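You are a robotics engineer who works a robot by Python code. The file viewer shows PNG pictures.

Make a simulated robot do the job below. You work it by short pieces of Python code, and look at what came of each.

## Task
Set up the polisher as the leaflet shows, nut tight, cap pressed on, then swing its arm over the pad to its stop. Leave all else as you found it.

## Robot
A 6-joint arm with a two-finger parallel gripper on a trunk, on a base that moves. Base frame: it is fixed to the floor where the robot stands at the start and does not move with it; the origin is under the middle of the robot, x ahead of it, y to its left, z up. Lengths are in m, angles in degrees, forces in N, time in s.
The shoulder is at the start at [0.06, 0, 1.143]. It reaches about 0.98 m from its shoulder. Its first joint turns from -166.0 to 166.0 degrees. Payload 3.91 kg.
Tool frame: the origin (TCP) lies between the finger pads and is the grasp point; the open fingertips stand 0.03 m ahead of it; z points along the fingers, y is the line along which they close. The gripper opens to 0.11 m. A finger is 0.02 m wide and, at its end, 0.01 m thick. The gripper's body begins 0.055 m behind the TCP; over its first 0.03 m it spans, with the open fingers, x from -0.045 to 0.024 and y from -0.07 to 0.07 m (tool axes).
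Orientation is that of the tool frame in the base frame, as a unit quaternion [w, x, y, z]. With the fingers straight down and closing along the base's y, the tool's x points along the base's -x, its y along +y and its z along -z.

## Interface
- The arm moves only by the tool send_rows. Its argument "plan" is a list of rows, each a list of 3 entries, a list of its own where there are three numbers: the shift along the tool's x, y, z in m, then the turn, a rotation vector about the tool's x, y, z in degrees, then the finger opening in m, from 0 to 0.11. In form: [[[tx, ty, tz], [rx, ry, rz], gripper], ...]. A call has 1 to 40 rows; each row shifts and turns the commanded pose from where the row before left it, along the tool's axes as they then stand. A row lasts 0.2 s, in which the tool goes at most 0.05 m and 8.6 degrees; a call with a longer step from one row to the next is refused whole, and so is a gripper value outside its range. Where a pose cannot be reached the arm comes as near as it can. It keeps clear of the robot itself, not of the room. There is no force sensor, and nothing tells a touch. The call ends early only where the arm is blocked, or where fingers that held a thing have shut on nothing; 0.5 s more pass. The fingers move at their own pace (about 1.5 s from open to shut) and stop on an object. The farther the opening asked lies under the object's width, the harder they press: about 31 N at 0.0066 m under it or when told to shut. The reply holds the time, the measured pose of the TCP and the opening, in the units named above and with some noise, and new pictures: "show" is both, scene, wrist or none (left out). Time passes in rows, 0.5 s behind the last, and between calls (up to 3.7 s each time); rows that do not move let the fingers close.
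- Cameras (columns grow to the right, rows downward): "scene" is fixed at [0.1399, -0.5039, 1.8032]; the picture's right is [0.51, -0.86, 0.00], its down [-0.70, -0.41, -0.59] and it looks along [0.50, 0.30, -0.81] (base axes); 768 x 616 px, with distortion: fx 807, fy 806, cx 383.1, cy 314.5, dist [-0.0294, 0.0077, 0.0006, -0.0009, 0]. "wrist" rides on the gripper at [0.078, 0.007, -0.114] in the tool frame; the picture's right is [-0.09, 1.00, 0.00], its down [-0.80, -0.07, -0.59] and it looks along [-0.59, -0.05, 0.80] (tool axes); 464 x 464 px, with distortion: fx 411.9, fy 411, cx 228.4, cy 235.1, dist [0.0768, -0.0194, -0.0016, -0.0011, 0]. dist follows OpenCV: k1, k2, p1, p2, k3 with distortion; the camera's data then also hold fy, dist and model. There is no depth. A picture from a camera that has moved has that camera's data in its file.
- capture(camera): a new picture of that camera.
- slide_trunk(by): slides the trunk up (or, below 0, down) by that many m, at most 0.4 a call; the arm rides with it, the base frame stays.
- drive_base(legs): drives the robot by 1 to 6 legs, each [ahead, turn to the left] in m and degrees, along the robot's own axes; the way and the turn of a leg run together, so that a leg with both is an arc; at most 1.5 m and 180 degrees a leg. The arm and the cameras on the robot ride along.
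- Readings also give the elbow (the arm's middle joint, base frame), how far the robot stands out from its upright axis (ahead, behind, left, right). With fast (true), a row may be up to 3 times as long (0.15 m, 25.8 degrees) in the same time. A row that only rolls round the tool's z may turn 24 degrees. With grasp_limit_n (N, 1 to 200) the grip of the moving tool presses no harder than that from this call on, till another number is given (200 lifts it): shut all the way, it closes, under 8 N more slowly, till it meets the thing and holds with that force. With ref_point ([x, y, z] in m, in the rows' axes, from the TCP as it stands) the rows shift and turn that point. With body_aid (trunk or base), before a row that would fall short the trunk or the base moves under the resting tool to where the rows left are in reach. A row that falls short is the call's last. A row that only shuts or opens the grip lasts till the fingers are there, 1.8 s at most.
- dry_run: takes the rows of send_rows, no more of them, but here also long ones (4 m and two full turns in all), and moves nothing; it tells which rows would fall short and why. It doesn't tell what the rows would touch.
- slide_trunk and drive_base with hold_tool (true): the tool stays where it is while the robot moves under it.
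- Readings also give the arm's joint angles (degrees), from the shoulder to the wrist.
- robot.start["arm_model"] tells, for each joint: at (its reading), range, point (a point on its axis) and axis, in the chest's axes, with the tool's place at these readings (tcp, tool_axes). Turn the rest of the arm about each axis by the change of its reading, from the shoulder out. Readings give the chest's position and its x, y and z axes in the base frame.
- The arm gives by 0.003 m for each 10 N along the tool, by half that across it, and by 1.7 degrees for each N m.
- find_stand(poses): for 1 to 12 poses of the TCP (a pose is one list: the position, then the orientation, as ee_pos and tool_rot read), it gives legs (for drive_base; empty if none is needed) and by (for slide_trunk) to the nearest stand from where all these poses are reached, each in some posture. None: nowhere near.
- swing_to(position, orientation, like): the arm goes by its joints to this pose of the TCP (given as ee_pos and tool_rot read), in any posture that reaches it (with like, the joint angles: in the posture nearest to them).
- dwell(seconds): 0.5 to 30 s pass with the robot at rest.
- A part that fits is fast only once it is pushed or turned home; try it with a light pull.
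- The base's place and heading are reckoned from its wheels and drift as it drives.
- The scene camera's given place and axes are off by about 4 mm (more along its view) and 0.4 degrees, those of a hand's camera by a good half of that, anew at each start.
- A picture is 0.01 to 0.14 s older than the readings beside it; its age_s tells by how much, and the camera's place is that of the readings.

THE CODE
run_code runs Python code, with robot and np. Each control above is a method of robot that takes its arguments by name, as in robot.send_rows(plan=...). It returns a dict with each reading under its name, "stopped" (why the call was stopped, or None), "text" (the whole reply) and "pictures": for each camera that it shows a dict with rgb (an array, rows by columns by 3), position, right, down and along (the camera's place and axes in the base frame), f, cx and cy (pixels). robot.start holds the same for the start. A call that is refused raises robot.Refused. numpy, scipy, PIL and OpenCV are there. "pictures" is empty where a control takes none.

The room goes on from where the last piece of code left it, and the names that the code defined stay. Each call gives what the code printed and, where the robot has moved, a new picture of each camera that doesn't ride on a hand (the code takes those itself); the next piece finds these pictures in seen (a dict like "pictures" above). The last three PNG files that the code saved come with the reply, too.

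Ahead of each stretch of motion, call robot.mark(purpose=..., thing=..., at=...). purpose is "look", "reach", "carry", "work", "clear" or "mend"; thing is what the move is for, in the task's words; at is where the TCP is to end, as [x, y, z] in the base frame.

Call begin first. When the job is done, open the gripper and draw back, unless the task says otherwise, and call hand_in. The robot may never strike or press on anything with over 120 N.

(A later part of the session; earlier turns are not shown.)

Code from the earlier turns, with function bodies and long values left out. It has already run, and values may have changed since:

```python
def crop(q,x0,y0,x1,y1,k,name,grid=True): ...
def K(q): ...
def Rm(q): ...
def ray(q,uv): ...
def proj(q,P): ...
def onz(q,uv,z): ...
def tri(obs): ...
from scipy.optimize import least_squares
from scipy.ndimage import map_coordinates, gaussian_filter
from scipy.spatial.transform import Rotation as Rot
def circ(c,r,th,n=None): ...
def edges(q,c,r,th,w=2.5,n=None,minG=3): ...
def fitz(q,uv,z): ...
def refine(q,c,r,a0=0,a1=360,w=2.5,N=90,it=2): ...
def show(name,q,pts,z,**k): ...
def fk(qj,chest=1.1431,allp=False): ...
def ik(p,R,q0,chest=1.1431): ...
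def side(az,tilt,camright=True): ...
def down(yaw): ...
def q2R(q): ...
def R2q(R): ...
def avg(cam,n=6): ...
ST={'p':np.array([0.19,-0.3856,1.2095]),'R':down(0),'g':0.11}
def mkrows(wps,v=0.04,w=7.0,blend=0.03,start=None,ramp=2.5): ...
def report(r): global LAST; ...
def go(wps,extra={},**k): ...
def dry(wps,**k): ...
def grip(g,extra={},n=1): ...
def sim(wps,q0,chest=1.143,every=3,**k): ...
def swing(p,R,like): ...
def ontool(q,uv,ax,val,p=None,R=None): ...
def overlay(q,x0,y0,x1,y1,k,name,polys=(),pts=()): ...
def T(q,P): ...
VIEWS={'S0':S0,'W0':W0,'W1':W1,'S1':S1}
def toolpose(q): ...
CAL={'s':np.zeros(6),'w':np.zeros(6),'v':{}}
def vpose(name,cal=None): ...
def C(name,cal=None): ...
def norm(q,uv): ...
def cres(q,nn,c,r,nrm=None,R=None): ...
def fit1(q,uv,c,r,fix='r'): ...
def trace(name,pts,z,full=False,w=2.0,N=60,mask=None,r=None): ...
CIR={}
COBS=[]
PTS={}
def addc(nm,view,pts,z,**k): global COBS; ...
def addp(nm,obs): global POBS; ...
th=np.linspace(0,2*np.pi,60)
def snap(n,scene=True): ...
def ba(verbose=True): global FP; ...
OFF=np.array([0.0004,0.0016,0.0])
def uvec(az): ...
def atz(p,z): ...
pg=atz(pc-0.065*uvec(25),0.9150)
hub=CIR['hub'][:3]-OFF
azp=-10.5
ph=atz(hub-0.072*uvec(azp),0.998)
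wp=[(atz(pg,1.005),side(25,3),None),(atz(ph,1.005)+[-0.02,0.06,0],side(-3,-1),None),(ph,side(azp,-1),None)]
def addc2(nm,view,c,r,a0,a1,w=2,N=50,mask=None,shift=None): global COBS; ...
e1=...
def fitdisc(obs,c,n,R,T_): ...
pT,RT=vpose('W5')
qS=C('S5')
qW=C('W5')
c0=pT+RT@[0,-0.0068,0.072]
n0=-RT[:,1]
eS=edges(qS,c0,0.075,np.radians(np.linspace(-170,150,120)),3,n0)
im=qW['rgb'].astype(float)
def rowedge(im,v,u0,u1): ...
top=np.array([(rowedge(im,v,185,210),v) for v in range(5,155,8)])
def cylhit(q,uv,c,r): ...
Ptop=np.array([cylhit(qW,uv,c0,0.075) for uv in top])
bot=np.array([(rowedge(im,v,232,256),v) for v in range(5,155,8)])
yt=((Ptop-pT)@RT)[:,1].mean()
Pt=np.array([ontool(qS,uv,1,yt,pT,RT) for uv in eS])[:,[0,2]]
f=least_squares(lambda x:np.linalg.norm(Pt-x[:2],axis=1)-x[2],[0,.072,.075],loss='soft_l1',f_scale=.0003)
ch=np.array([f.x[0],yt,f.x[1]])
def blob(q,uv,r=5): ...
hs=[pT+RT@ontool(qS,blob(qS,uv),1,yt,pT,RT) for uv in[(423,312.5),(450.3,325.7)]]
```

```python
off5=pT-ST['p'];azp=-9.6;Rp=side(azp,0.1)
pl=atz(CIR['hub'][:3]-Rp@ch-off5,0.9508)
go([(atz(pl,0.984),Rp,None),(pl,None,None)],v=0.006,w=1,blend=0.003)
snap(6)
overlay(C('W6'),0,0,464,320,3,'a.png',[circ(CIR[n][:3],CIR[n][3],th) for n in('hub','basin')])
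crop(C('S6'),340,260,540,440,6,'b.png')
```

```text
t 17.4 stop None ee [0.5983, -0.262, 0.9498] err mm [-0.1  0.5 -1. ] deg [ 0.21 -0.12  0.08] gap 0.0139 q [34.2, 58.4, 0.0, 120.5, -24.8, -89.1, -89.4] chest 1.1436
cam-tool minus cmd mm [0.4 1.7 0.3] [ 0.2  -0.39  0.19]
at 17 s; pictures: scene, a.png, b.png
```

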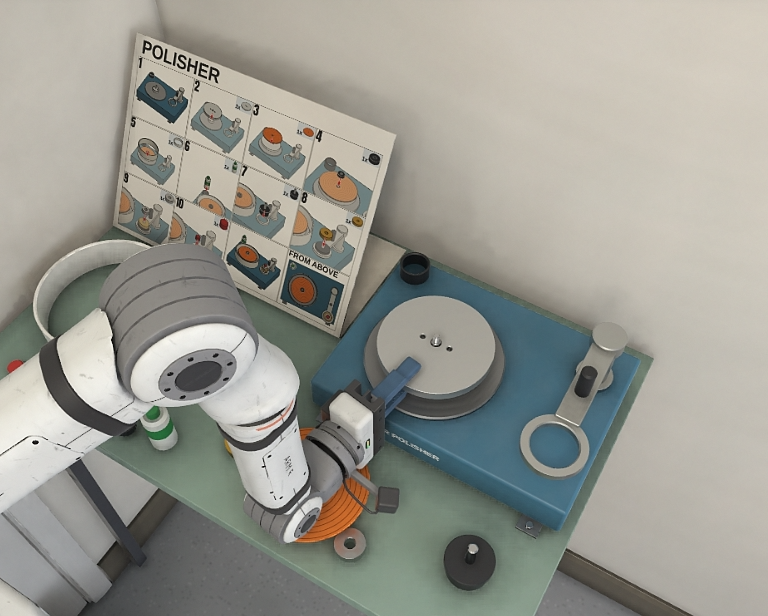

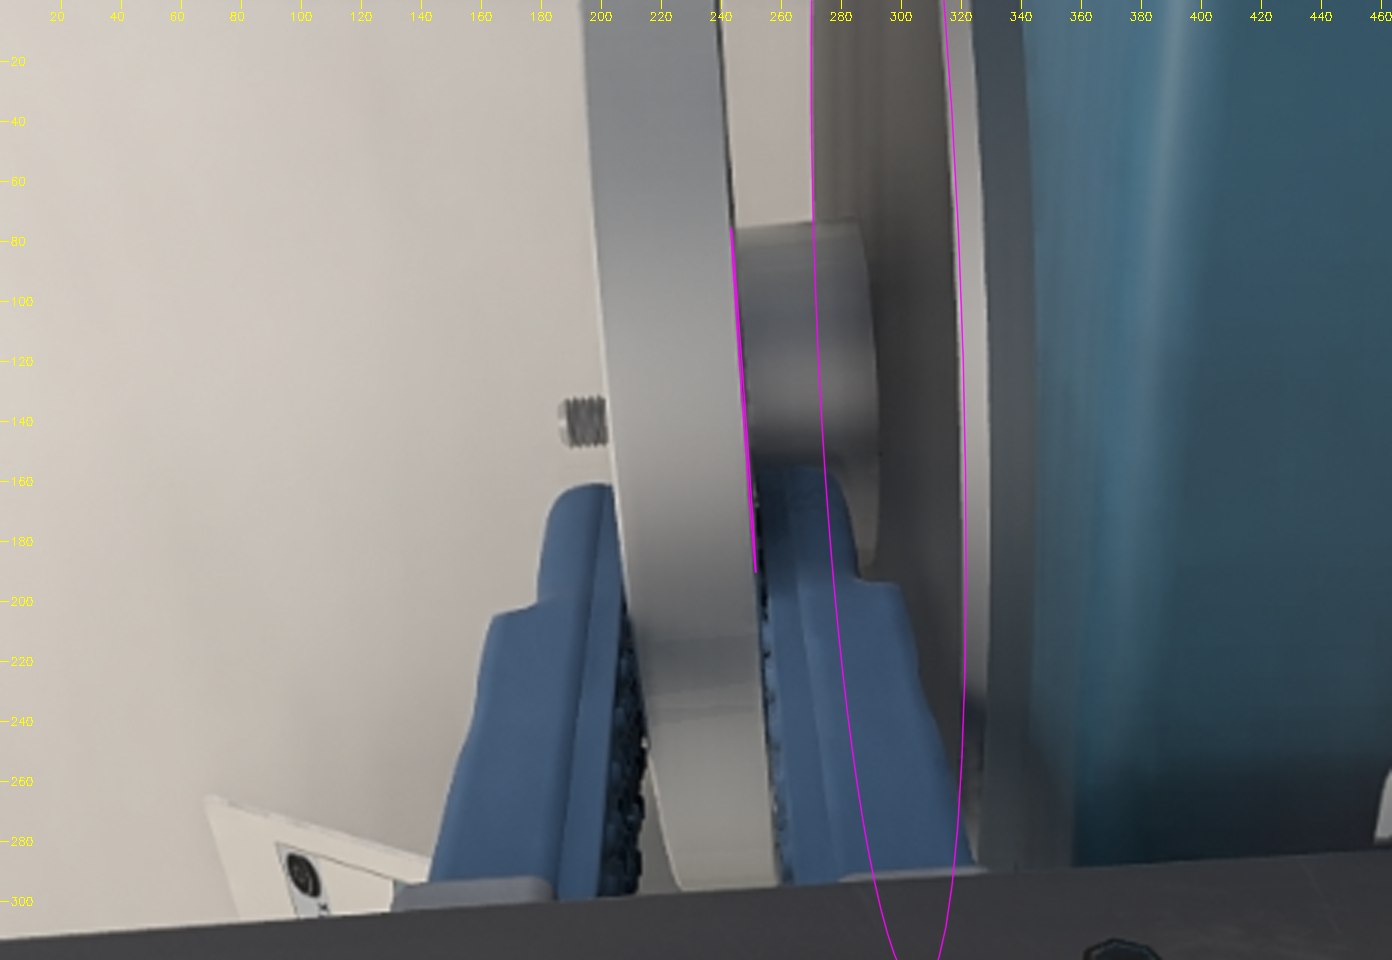

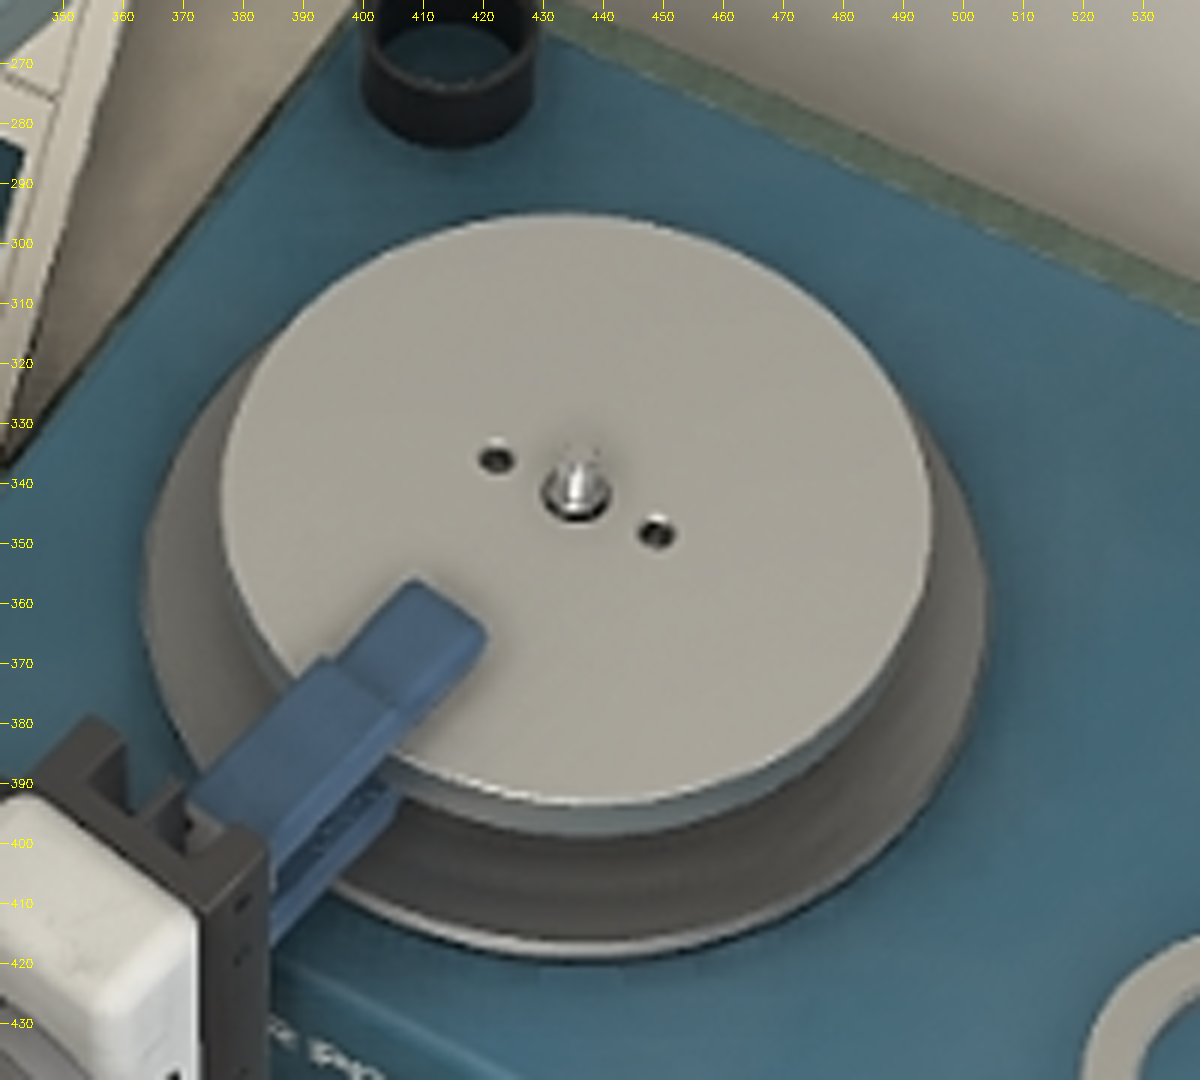

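```python
OFF=np.array([0.0006,0.0017,0.0003])
padc=CIR['pad'][:3]-OFF
for azq in (0,5):
    Rq=side(azq,0)
    back=ST['p']-0.06*uvec(azp)
    pre=atz(padc-0.118*uvec(azq),0.8868)
    wp=[(back,None,0.018),(atz(pre,0.957),Rq,0.014),(pre,None,None)]
    sim(wp,LAST['joint angles'],v=0.03);dry(wp,v=0.03)
```

```text
0 [ 0.593 -0.262  0.951] [ 35.  58.   0. 121. -25. -89. -90.] 0.0
3 [ 0.521 -0.249  0.951] [ 40.  58.   0. 131. -32. -98. -95.] 0.0
6 [ 0.437 -0.236  0.954] [  52.   59.    0.  140.  -48. -103. -104.] 0.0
9 [ 0.354 -0.222  0.955] [  68.   61.    0.  145.  -69. -100. -115.] 0.0
12 [ 0.334 -0.219  0.892] [  73.   73.    0.  139.  -75.  -99. -121.] 0.0
13 [ 0.334 -0.219  0.887] [  73.   74.    0.  139.  -75.  -99. -121.] 0.0
14 rows
every row is in reach
0 [ 0.593 -0.262  0.951] [ 35.  58.   0. 121. -25. -89. -90.] 0.0
3 [ 0.521 -0.25   0.951] [ 41.  58.   0. 131. -33. -97. -95.] 0.0
6 [ 0.438 -0.241  0.954] [  53.   59.    0.  138.  -52. -100. -103.] 0.0
9 [ 0.354 -0.232  0.955] [  70.   60.    0.  142.  -75.  -96. -111.] 0.0
12 [ 0.335 -0.229  0.892] [  74.   71.    0.  136.  -80.  -95. -116.] 0.0
13 [ 0.335 -0.229  0.887] [  74.   72.    0.  135.  -80.  -95. -117.] 0.0
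14 rows
every row is in reach
at 17 s; pictures: scene
```

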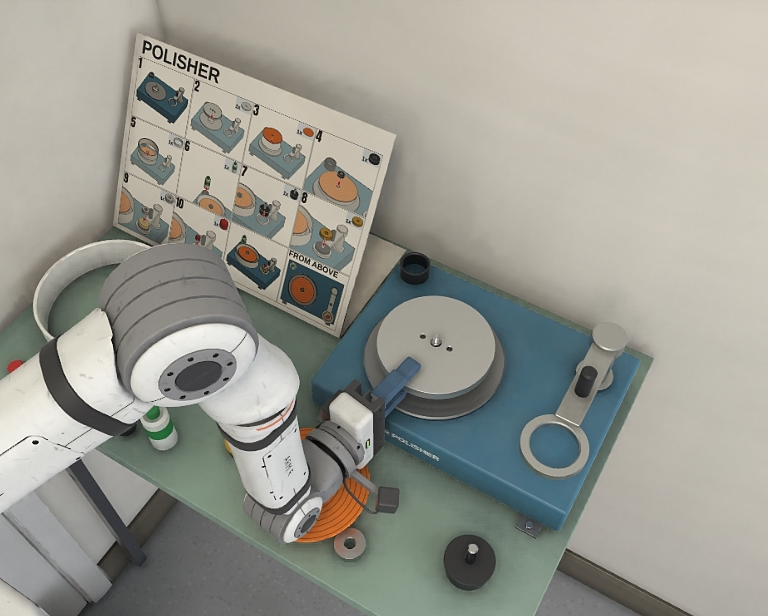

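```python
azq=3;Rq=side(azq,0);pre=atz(padc-0.118*uvec(azq),0.8868)
def mark(pu,th_,p): robot.mark(purpose=pu,thing=th_,at=[round(float(x),4) for x in p])
mark('clear','platen',back)
grip(0.018)
mark('reach','pad',atz(padc-0.087*uvec(azq),0.8868))
go([(back,None,0.018),(atz(pre,0.957),Rq,None),(pre,None,None)],v=0.03)
snap(7)
overlay(C('W7'),0,0,464,320,3,'a.png',[circ(CIR[n][:3],CIR[n][3],th) for n in('pad',)])
```

```text
t 18.6 stop None ee [0.5972, -0.2617, 0.9512] err mm [-1.2  0.8  0.4] deg [ 0.21 -0.12  0.08] gap 0.018 q [34.3, 58.4, 0.0, 120.5, -24.8, -89.0, -89.4] chest 1.1436
t 21.8 stop None ee [0.3343, -0.2253, 0.8872] err mm [ 0.1 -0.   0.4] deg [ 0.06 -0.06  0.15] gap 0.018 q [73.7, 72.4, 0.0, 136.6, -78.4, -96.5, -118.4] chest 1.1428
cam-tool minus cmd mm [1.4 1.7 1. ] [ 0.03 -0.29  0.02]
at 22 s; pictures: scene, a.png
```

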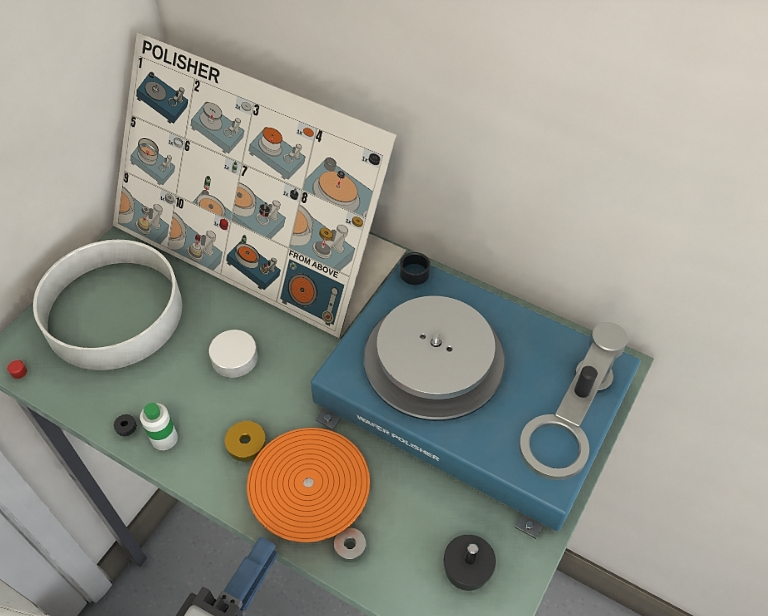

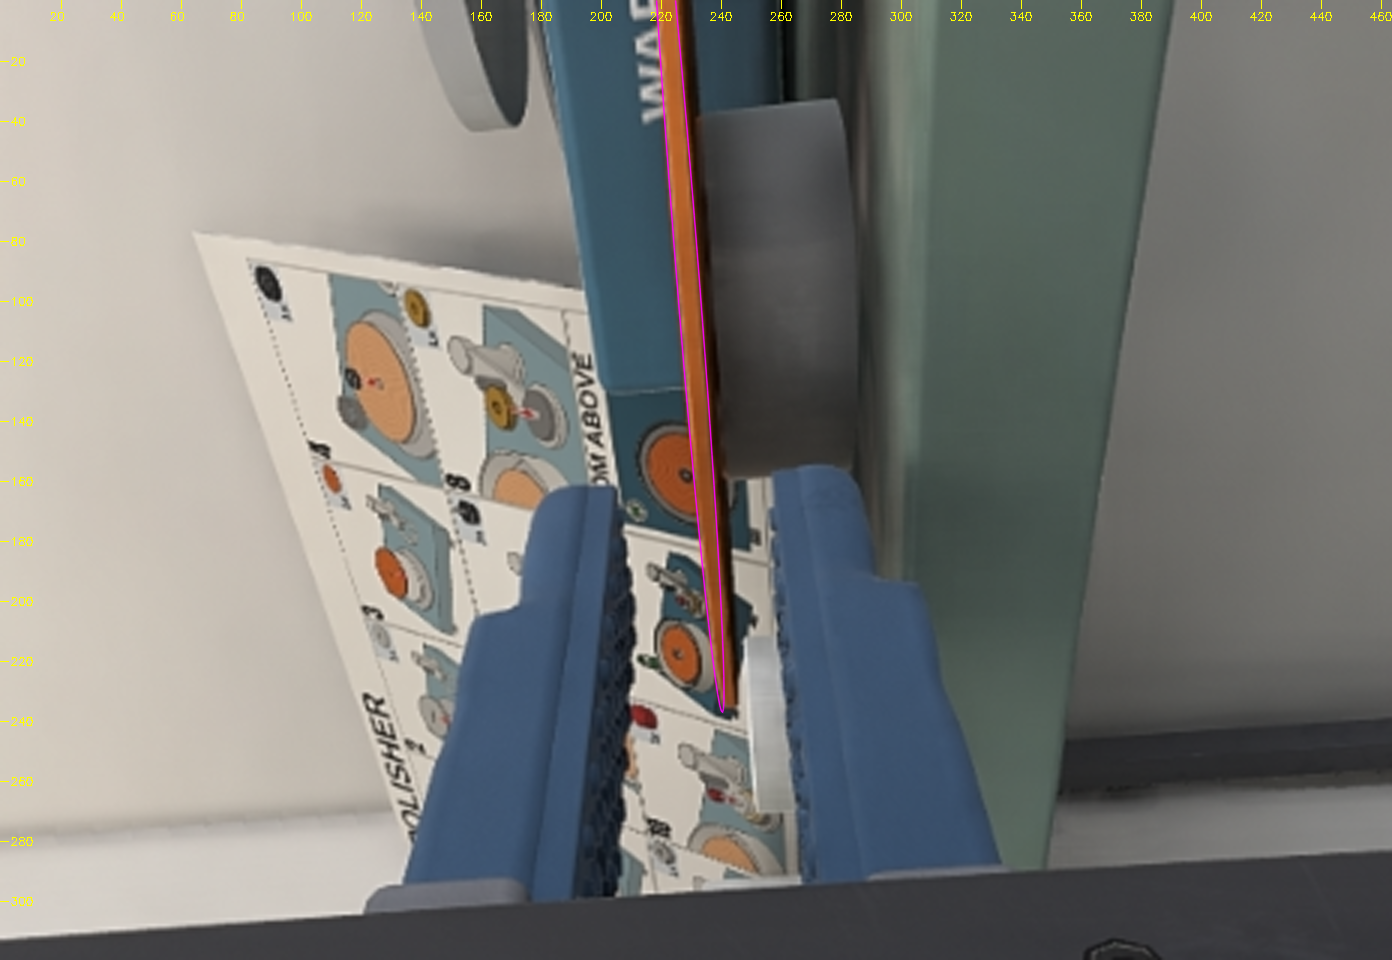

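```python
pgp=atz(padc-0.087*uvec(azq),0.8862)
go([(pgp,None,None)],v=0.012)
grip(0.0)
hub=CIR['hub'][:3]-OFF
Rq2=side(azq,4.5);ph=atz(hub-0.087*uvec(azq),0.990)
mark('carry','pad',atz(ph,0.973))
go([(atz(pgp,1.0),None,None),(atz(ph,1.0),side(azq,2),None),(ph,Rq2,None)],v=0.03,w=3,blend=0.04)
snap(8)
overlay(C('W8'),0,0,464,320,3,'a.png',[circ(CIR['hub'][:3]+[0,0,.0135],.075,th)])
crop(C('S8'),340,260,540,440,6,'b.png')
```

```text
t 23.1 stop None ee [0.3653, -0.2235, 0.8861] err mm [ 0.1  0.2 -0.1] deg [-0.11 -0.12  0.21] gap 0.018 q [66.8, 71.8, 0.0, 135.6, -72.1, -99.1, -116.0] chest 1.1428
t 23.9 stop None ee [0.3656, -0.2234, 0.8857] err mm [ 0.4  0.3 -0.5] deg [-0.06  0.06  0.15] gap 0.0024 q [66.8, 71.8, 0.0, 135.6, -72.0, -99.1, -116.0] chest 1.1428
t 27.2 stop None ee [0.5846, -0.278, 0.9918] err mm [1.3 0.1 1.8] deg [0.01 0.2  0.32] gap 0.0024 q [42.2, 50.9, 0.0, 119.8, -46.3, -78.9, -83.4] chest 1.1428
cam-tool minus cmd mm [0.7 1.5 0.7] [-0.02 -0.05  0.21]
at 27 s; pictures: scene, a.png, b.png
```

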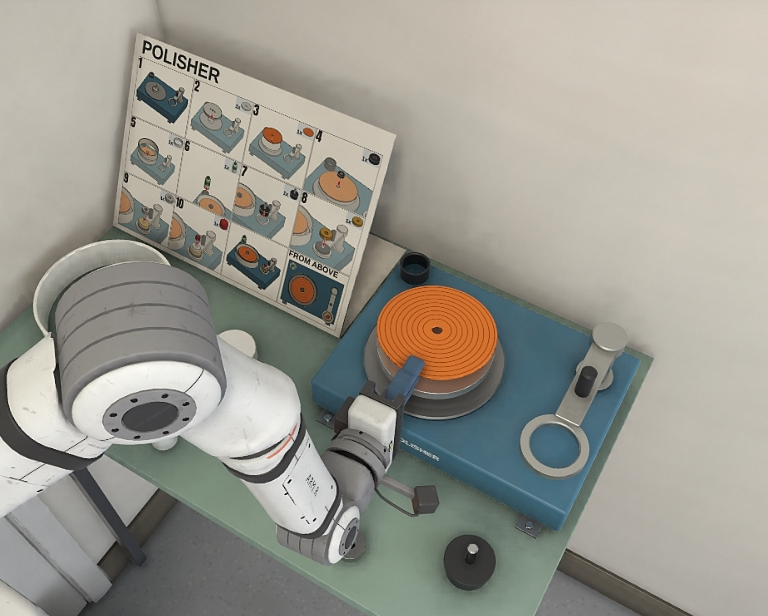

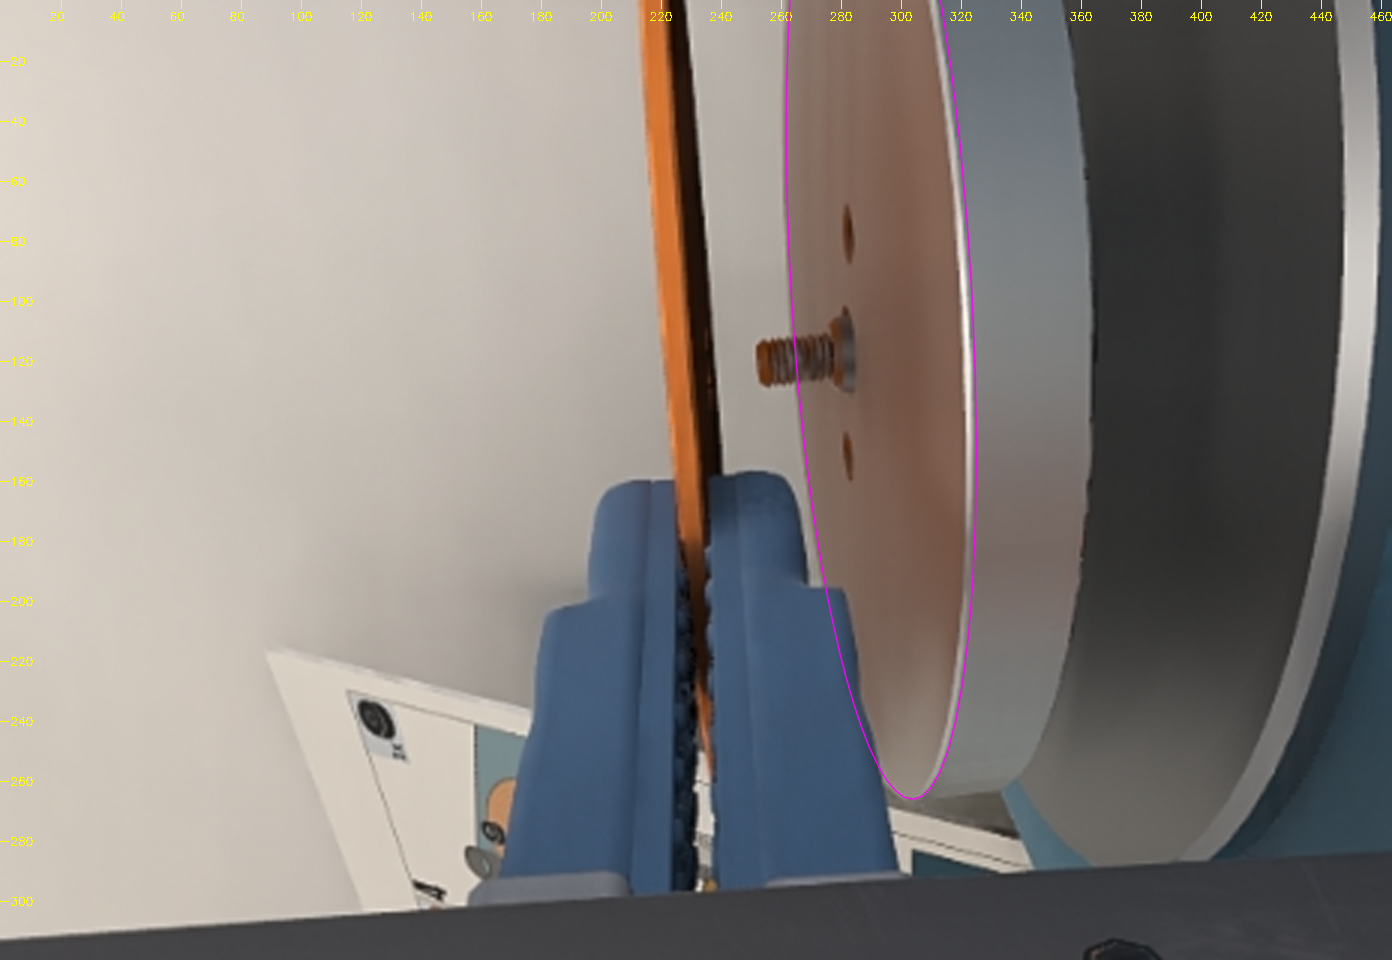

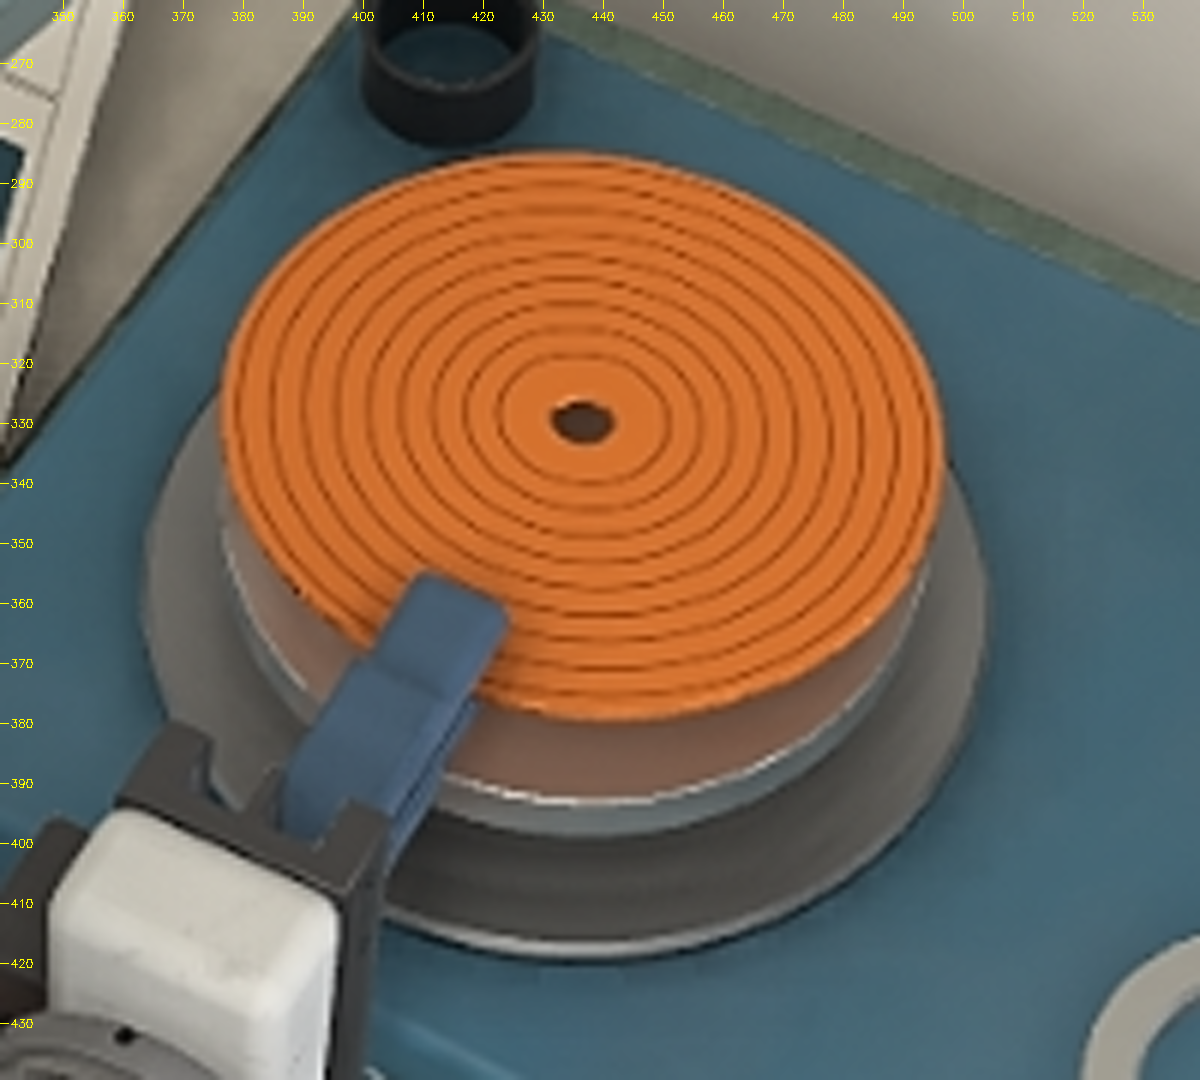

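```python
pT,RT=vpose('W8');qS=C('S8');qW=C('W8')
c0=pT+RT@[0,-0.0012,0.087];n0=-RT[:,1]
im=qW['rgb'].astype(float)
top=np.array([(rowedge(im,v,int(209+v*0.072),int(216+v*0.072)),v) for v in range(5,155,8)]);bot=np.array([(rowedge(im,v,int(219+v*0.072),int(225+v*0.072)),v) for v in range(5,155,8)])
for e in(top,bot): print(((np.array([cylhit(qW,uv,c0,0.075) for uv in e])-pT)@RT)[::6])
def inhand(qS,pT,RT,ch,r,a0,a1,w=3,ax=1):
    n0=-RT[:,ax];eS=edges(qS,pT+RT@ch,r,np.radians(np.linspace(a0,a1,100)),w,n0);o=[i for i in range(3) if i!=ax]
    Pt=np.array([ontool(qS,uv,ax,ch[ax],pT,RT) for uv in eS])[:,o]
    f=least_squares(lambda x:np.linalg.norm(Pt-x[:2],axis=1)-x[2],[*np.array(ch)[o],r],loss='soft_l1',f_scale=.0002);c=np.array(ch,float);c[o]=f.x[:2];print('in hand',c,'r',f.x[2],np.std(f.fun),'world',pT+RT@c);return c
ch=inhand(qS,pT,RT,[0,-0.0005,0.087],0.075,-165,165)
inhand(qS,pT,RT,[0,0,0.087],0.0065,-180,180,w=1.5)
e=edges(qS,CIR['hub'][:3]+[0,0,.0135],0.075,np.radians(np.linspace(0,360,100)),2);
print('platen',refine(C('S7'),CIR['hub'][:3]+[0,0,.0135],0.075)[:3],CIR['hub'],proj(qW,PTS['tip']))
```

```text
[[ 0.0576 -0.0013  0.0388]
 [ 0.0462 -0.0016  0.0277]
 [ 0.0339 -0.0017  0.0199]
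 [ 0.0199 -0.0015  0.0145]]
[[0.0573 0.0013 0.0387]
 [0.0459 0.0012 0.0277]
 [0.0336 0.0011 0.0199]
 [0.0196 0.0011 0.0146]]
in hand [-0.0002 -0.0005  0.0878] r 0.07518426402587336 0.0003997948886517234 world [ 0.6714 -0.2715  0.9844]
in hand [-0.0002  0.      0.0877] r 0.006003091880438041 0.000375799599894924 world [ 0.6713 -0.2716  0.9839]
platen (array([ 0.6708, -0.272 ,  0.9576]), np.float64(0.07518312943191909), np.float64(0.00024420018821127006)) [ 0.6707 -0.2718  0.9441  0.0259] [253.3005 119.8889]
at 27 s; pictures: none, as the robot has not moved
```

```python
pl=atz(ST['p']+[-0.0003,-0.0004,0],0.9728)
go([(pl,None,None)],v=0.006)
snap(9,False);crop(C('W9'),150,0,464,320,3,'c.png')
pb=ST['p']-0.026*uvec(azq)
mark('clear','pad',pb)
grip(0.0075)
go([(pb,None,None)],v=0.012)
snap(10)
overlay(C('W10'),0,0,464,320,3,'a.png',[circ(CIR['hub'][:3]+[0,0,.0162],.075,th)])
crop(C('S10'),360,280,520,420,7,'b.png')
```

```text
t 28.8 stop None ee [0.5824, -0.2787, 0.9717] err mm [-0.6 -0.2 -1.1] deg [-0.1  -0.26  0.22] gap 0.0024 q [42.3, 53.7, 0.0, 118.7, -46.2, -80.2, -84.5] chest 1.1428
cam-tool minus cmd mm [0.8 1.3 0.4] [-0.07 -0.3   0.21]
t 29.3 stop None ee [0.5842, -0.279, 0.9735] err mm [ 1.2 -0.5  0.7] deg [-0.11 -0.03 -0.01] gap 0.0062 q [42.2, 53.4, 0.0, 118.9, -45.8, -80.2, -84.6] chest 1.1429
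t 30.6 stop None ee [0.5562, -0.2803, 0.9718] err mm [-0.8 -0.5 -1. ] deg [-0.11 -0.03 -0.01] gap 0.0067 q [44.8, 52.9, 0.0, 122.1, -48.2, -82.2, -86.3] chest 1.1428
cam-tool minus cmd mm [ 0.3  1.7 -0.2] [-0.03 -0.11 -0.11]
at 31 s; pictures: scene, c.png, a.png, b.png
```

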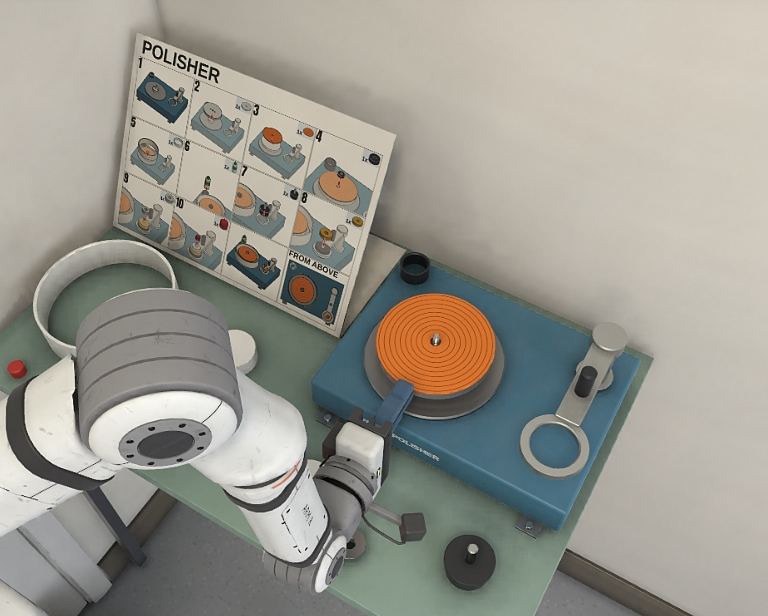

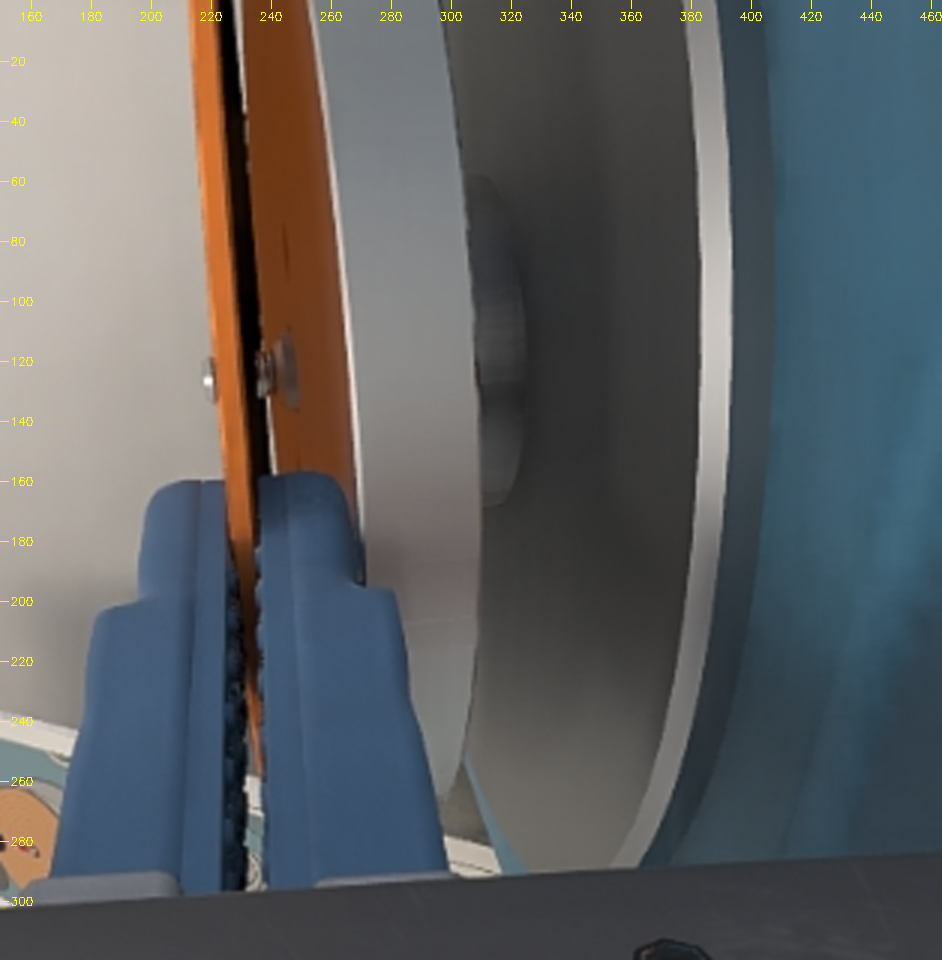

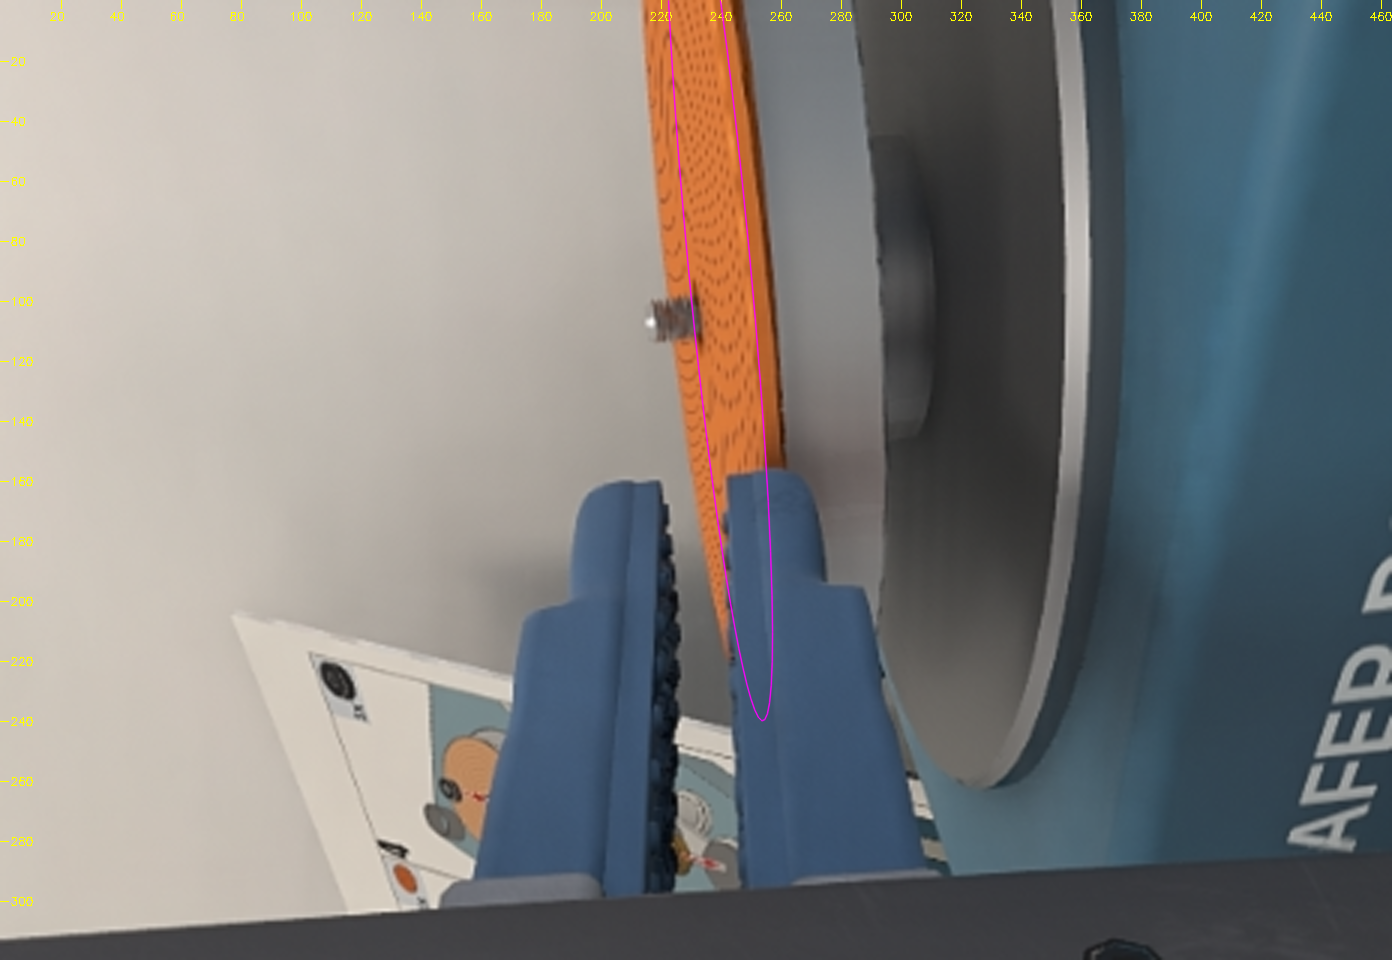

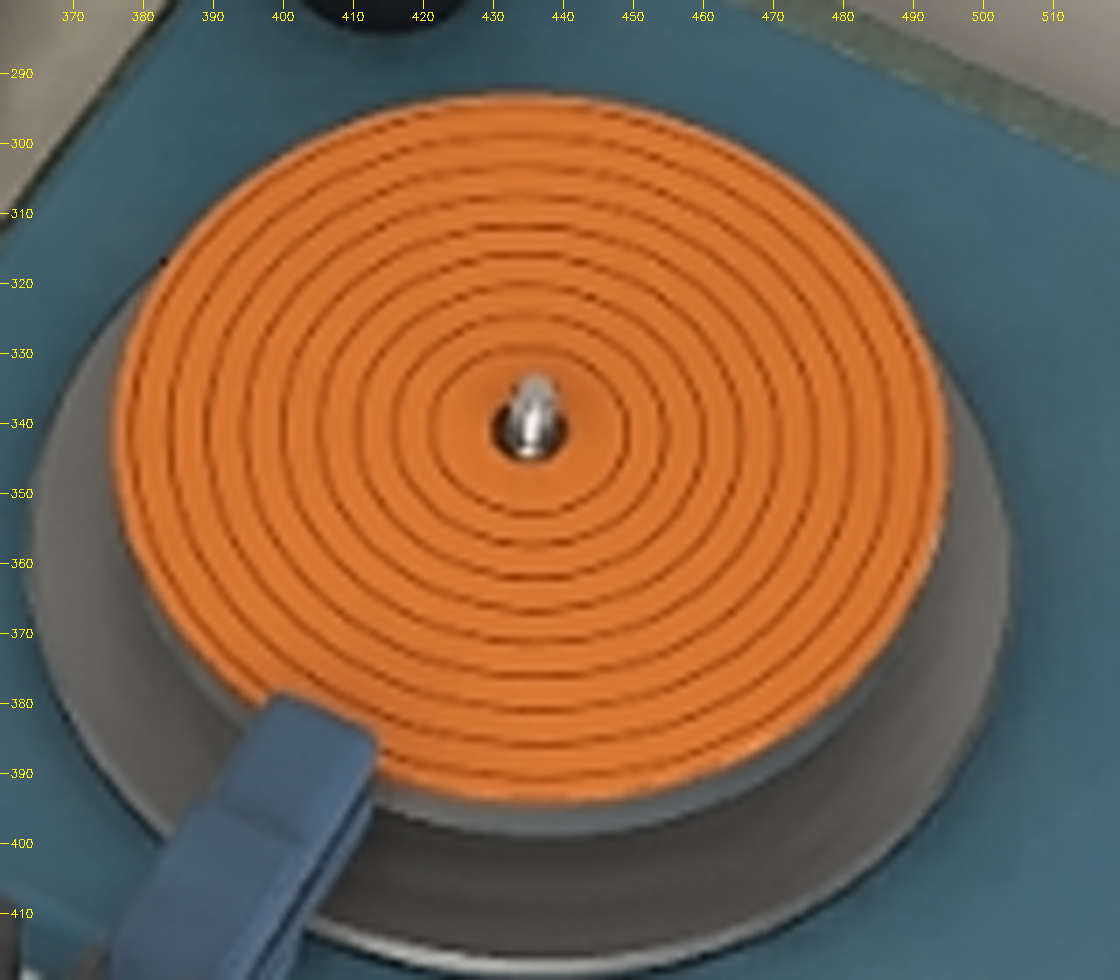

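```python
qS=C('S10');qW=C('W10')
c0=np.array([0.6683,-0.272,0.9625]);n0=np.array([-0.033,0,1])
def darkring(q,c,r,n,a0=0,a1=360,N=80,w=1.5):
    im=q['rgb'].astype(float)[...,0];t=np.radians(np.linspace(a0,a1,N));uv=proj(q,circ(c,r,t,n));uv2=proj(q,circ(c,r,t+1e-3,n));d=uv2-uv;d/=np.linalg.norm(d,axis=1)[:,None];nn=np.c_[d[:,1],-d[:,0]];s=np.arange(-w,w+.01,.1);out=[]
    for p_,n_ in zip(uv,nn):
        pts=p_+s[:,None]*n_;pr=map_coordinates(im,[pts[:,1],pts[:,0]],order=3);i=np.argmin(pr)
        if 0<i<len(s)-1: out.append(pts[i])
    return np.array(out)
for r_ in (0.0175,0.0235,0.030,0.036,0.042,0.048,0.054,0.060):
    e=darkring(qS,c0,r_,n0);d=ray(qS,e);P=qS['position']+d*(((c0-qS['position'])@n0)/(d@n0))[:,None]
    f=least_squares(lambda x:np.linalg.norm(P[:,:2]-x[:2],axis=1)-x[2],[*c0[:2],r_],loss='soft_l1',f_scale=.0002);print(f.x,len(e),np.std(f.fun))
eS=edges(qS,c0,0.075,np.radians(np.linspace(-70,110,60)),2,n0)
eW=edges(qW,c0,0.075,np.radians(np.linspace(-20,110,40)),3,n0)
print(fitdisc([(qS,eS,0),(qW,eW,0),(qW,np.array([(247.3,20),(252.5,60),(257.5,105),(261,150)]),1)],c0,n0,0.075,0.0026))
overlay(qW,200,0,320,240,5,'a.png',[circ(c0,.075,th,n0),circ(c0-[0,0,.0026],.075,th,n0)],eW)
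```

```text
[ 0.6692 -0.2719  0.0177] 80 0.00016508748888446366
[ 0.6693 -0.2718  0.0245] 77 0.0001484009506364627
[ 0.6692 -0.2719  0.0312] 65 0.0001688874061174862
[ 0.6691 -0.2719  0.0379] 39 0.00018774771920717807
[ 0.667  -0.2719  0.0426] 19 0.0002296127388313899
[ 0.6664 -0.2723  0.0477] 11 0.00015039187160163645
[ 0.6681 -0.2721  0.0526] 32 0.00040738514343265656
[ 0.6694 -0.2718  0.0583] 43 0.0001883778344233856
res 0.8273200916432867
[ 0.6689 -0.272   0.9633 -0.0368  0.001   0.0026]
at 31 s; pictures: a.png
```

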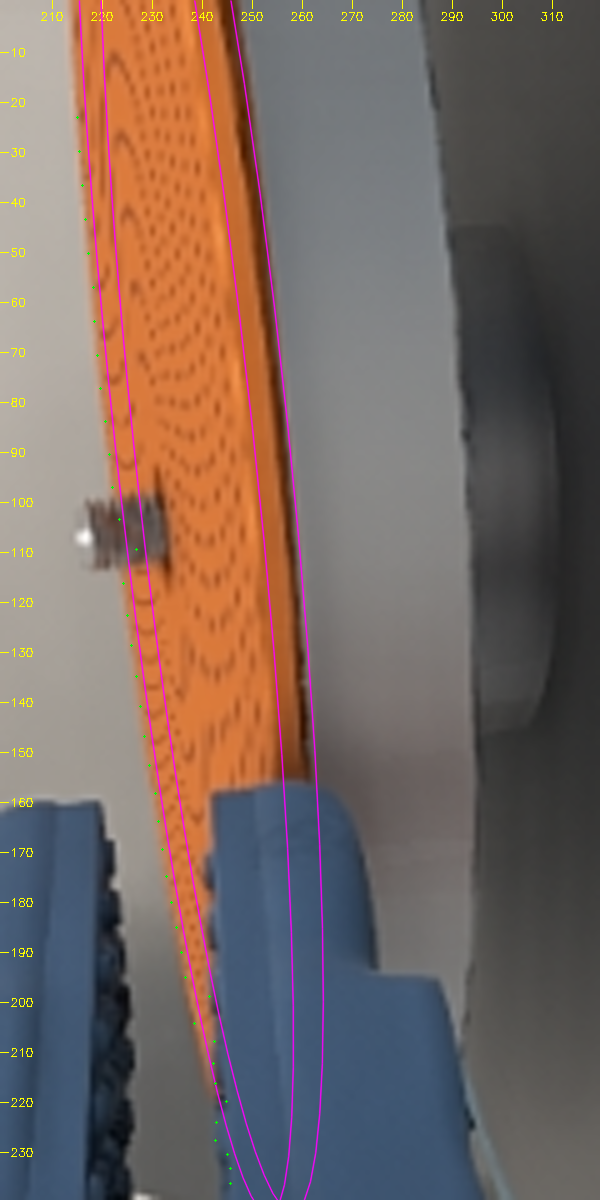

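```python
pn=np.array([0.5672,-0.2790,0.9668])
mark('work','pad',pn)
go([(pn-0.007*uvec(azq),None,None),(pn,None,None)],v=0.003,blend=0.002)
snap(11)
overlay(C('W11'),100,0,400,320,3,'a.png',[circ(CIR['hub'][:3]+[0,0,.0162],.075,th)])
crop(C('S11'),360,280,520,420,7,'b.png')
```

```text
t 32.3 stop None ee [0.5661, -0.2791, 0.9672] err mm [-1.1 -0.1  0.4] deg [ 0.    0.09 -0.02] gap 0.0067 q [43.8, 54.1, 0.0, 120.5, -47.3, -81.8, -86.0] chest 1.1428
cam-tool minus cmd mm [-0.9  0.4  0.9] [-0.06 -0.19 -0.05]
at 32 s; pictures: scene, a.png, b.png
```

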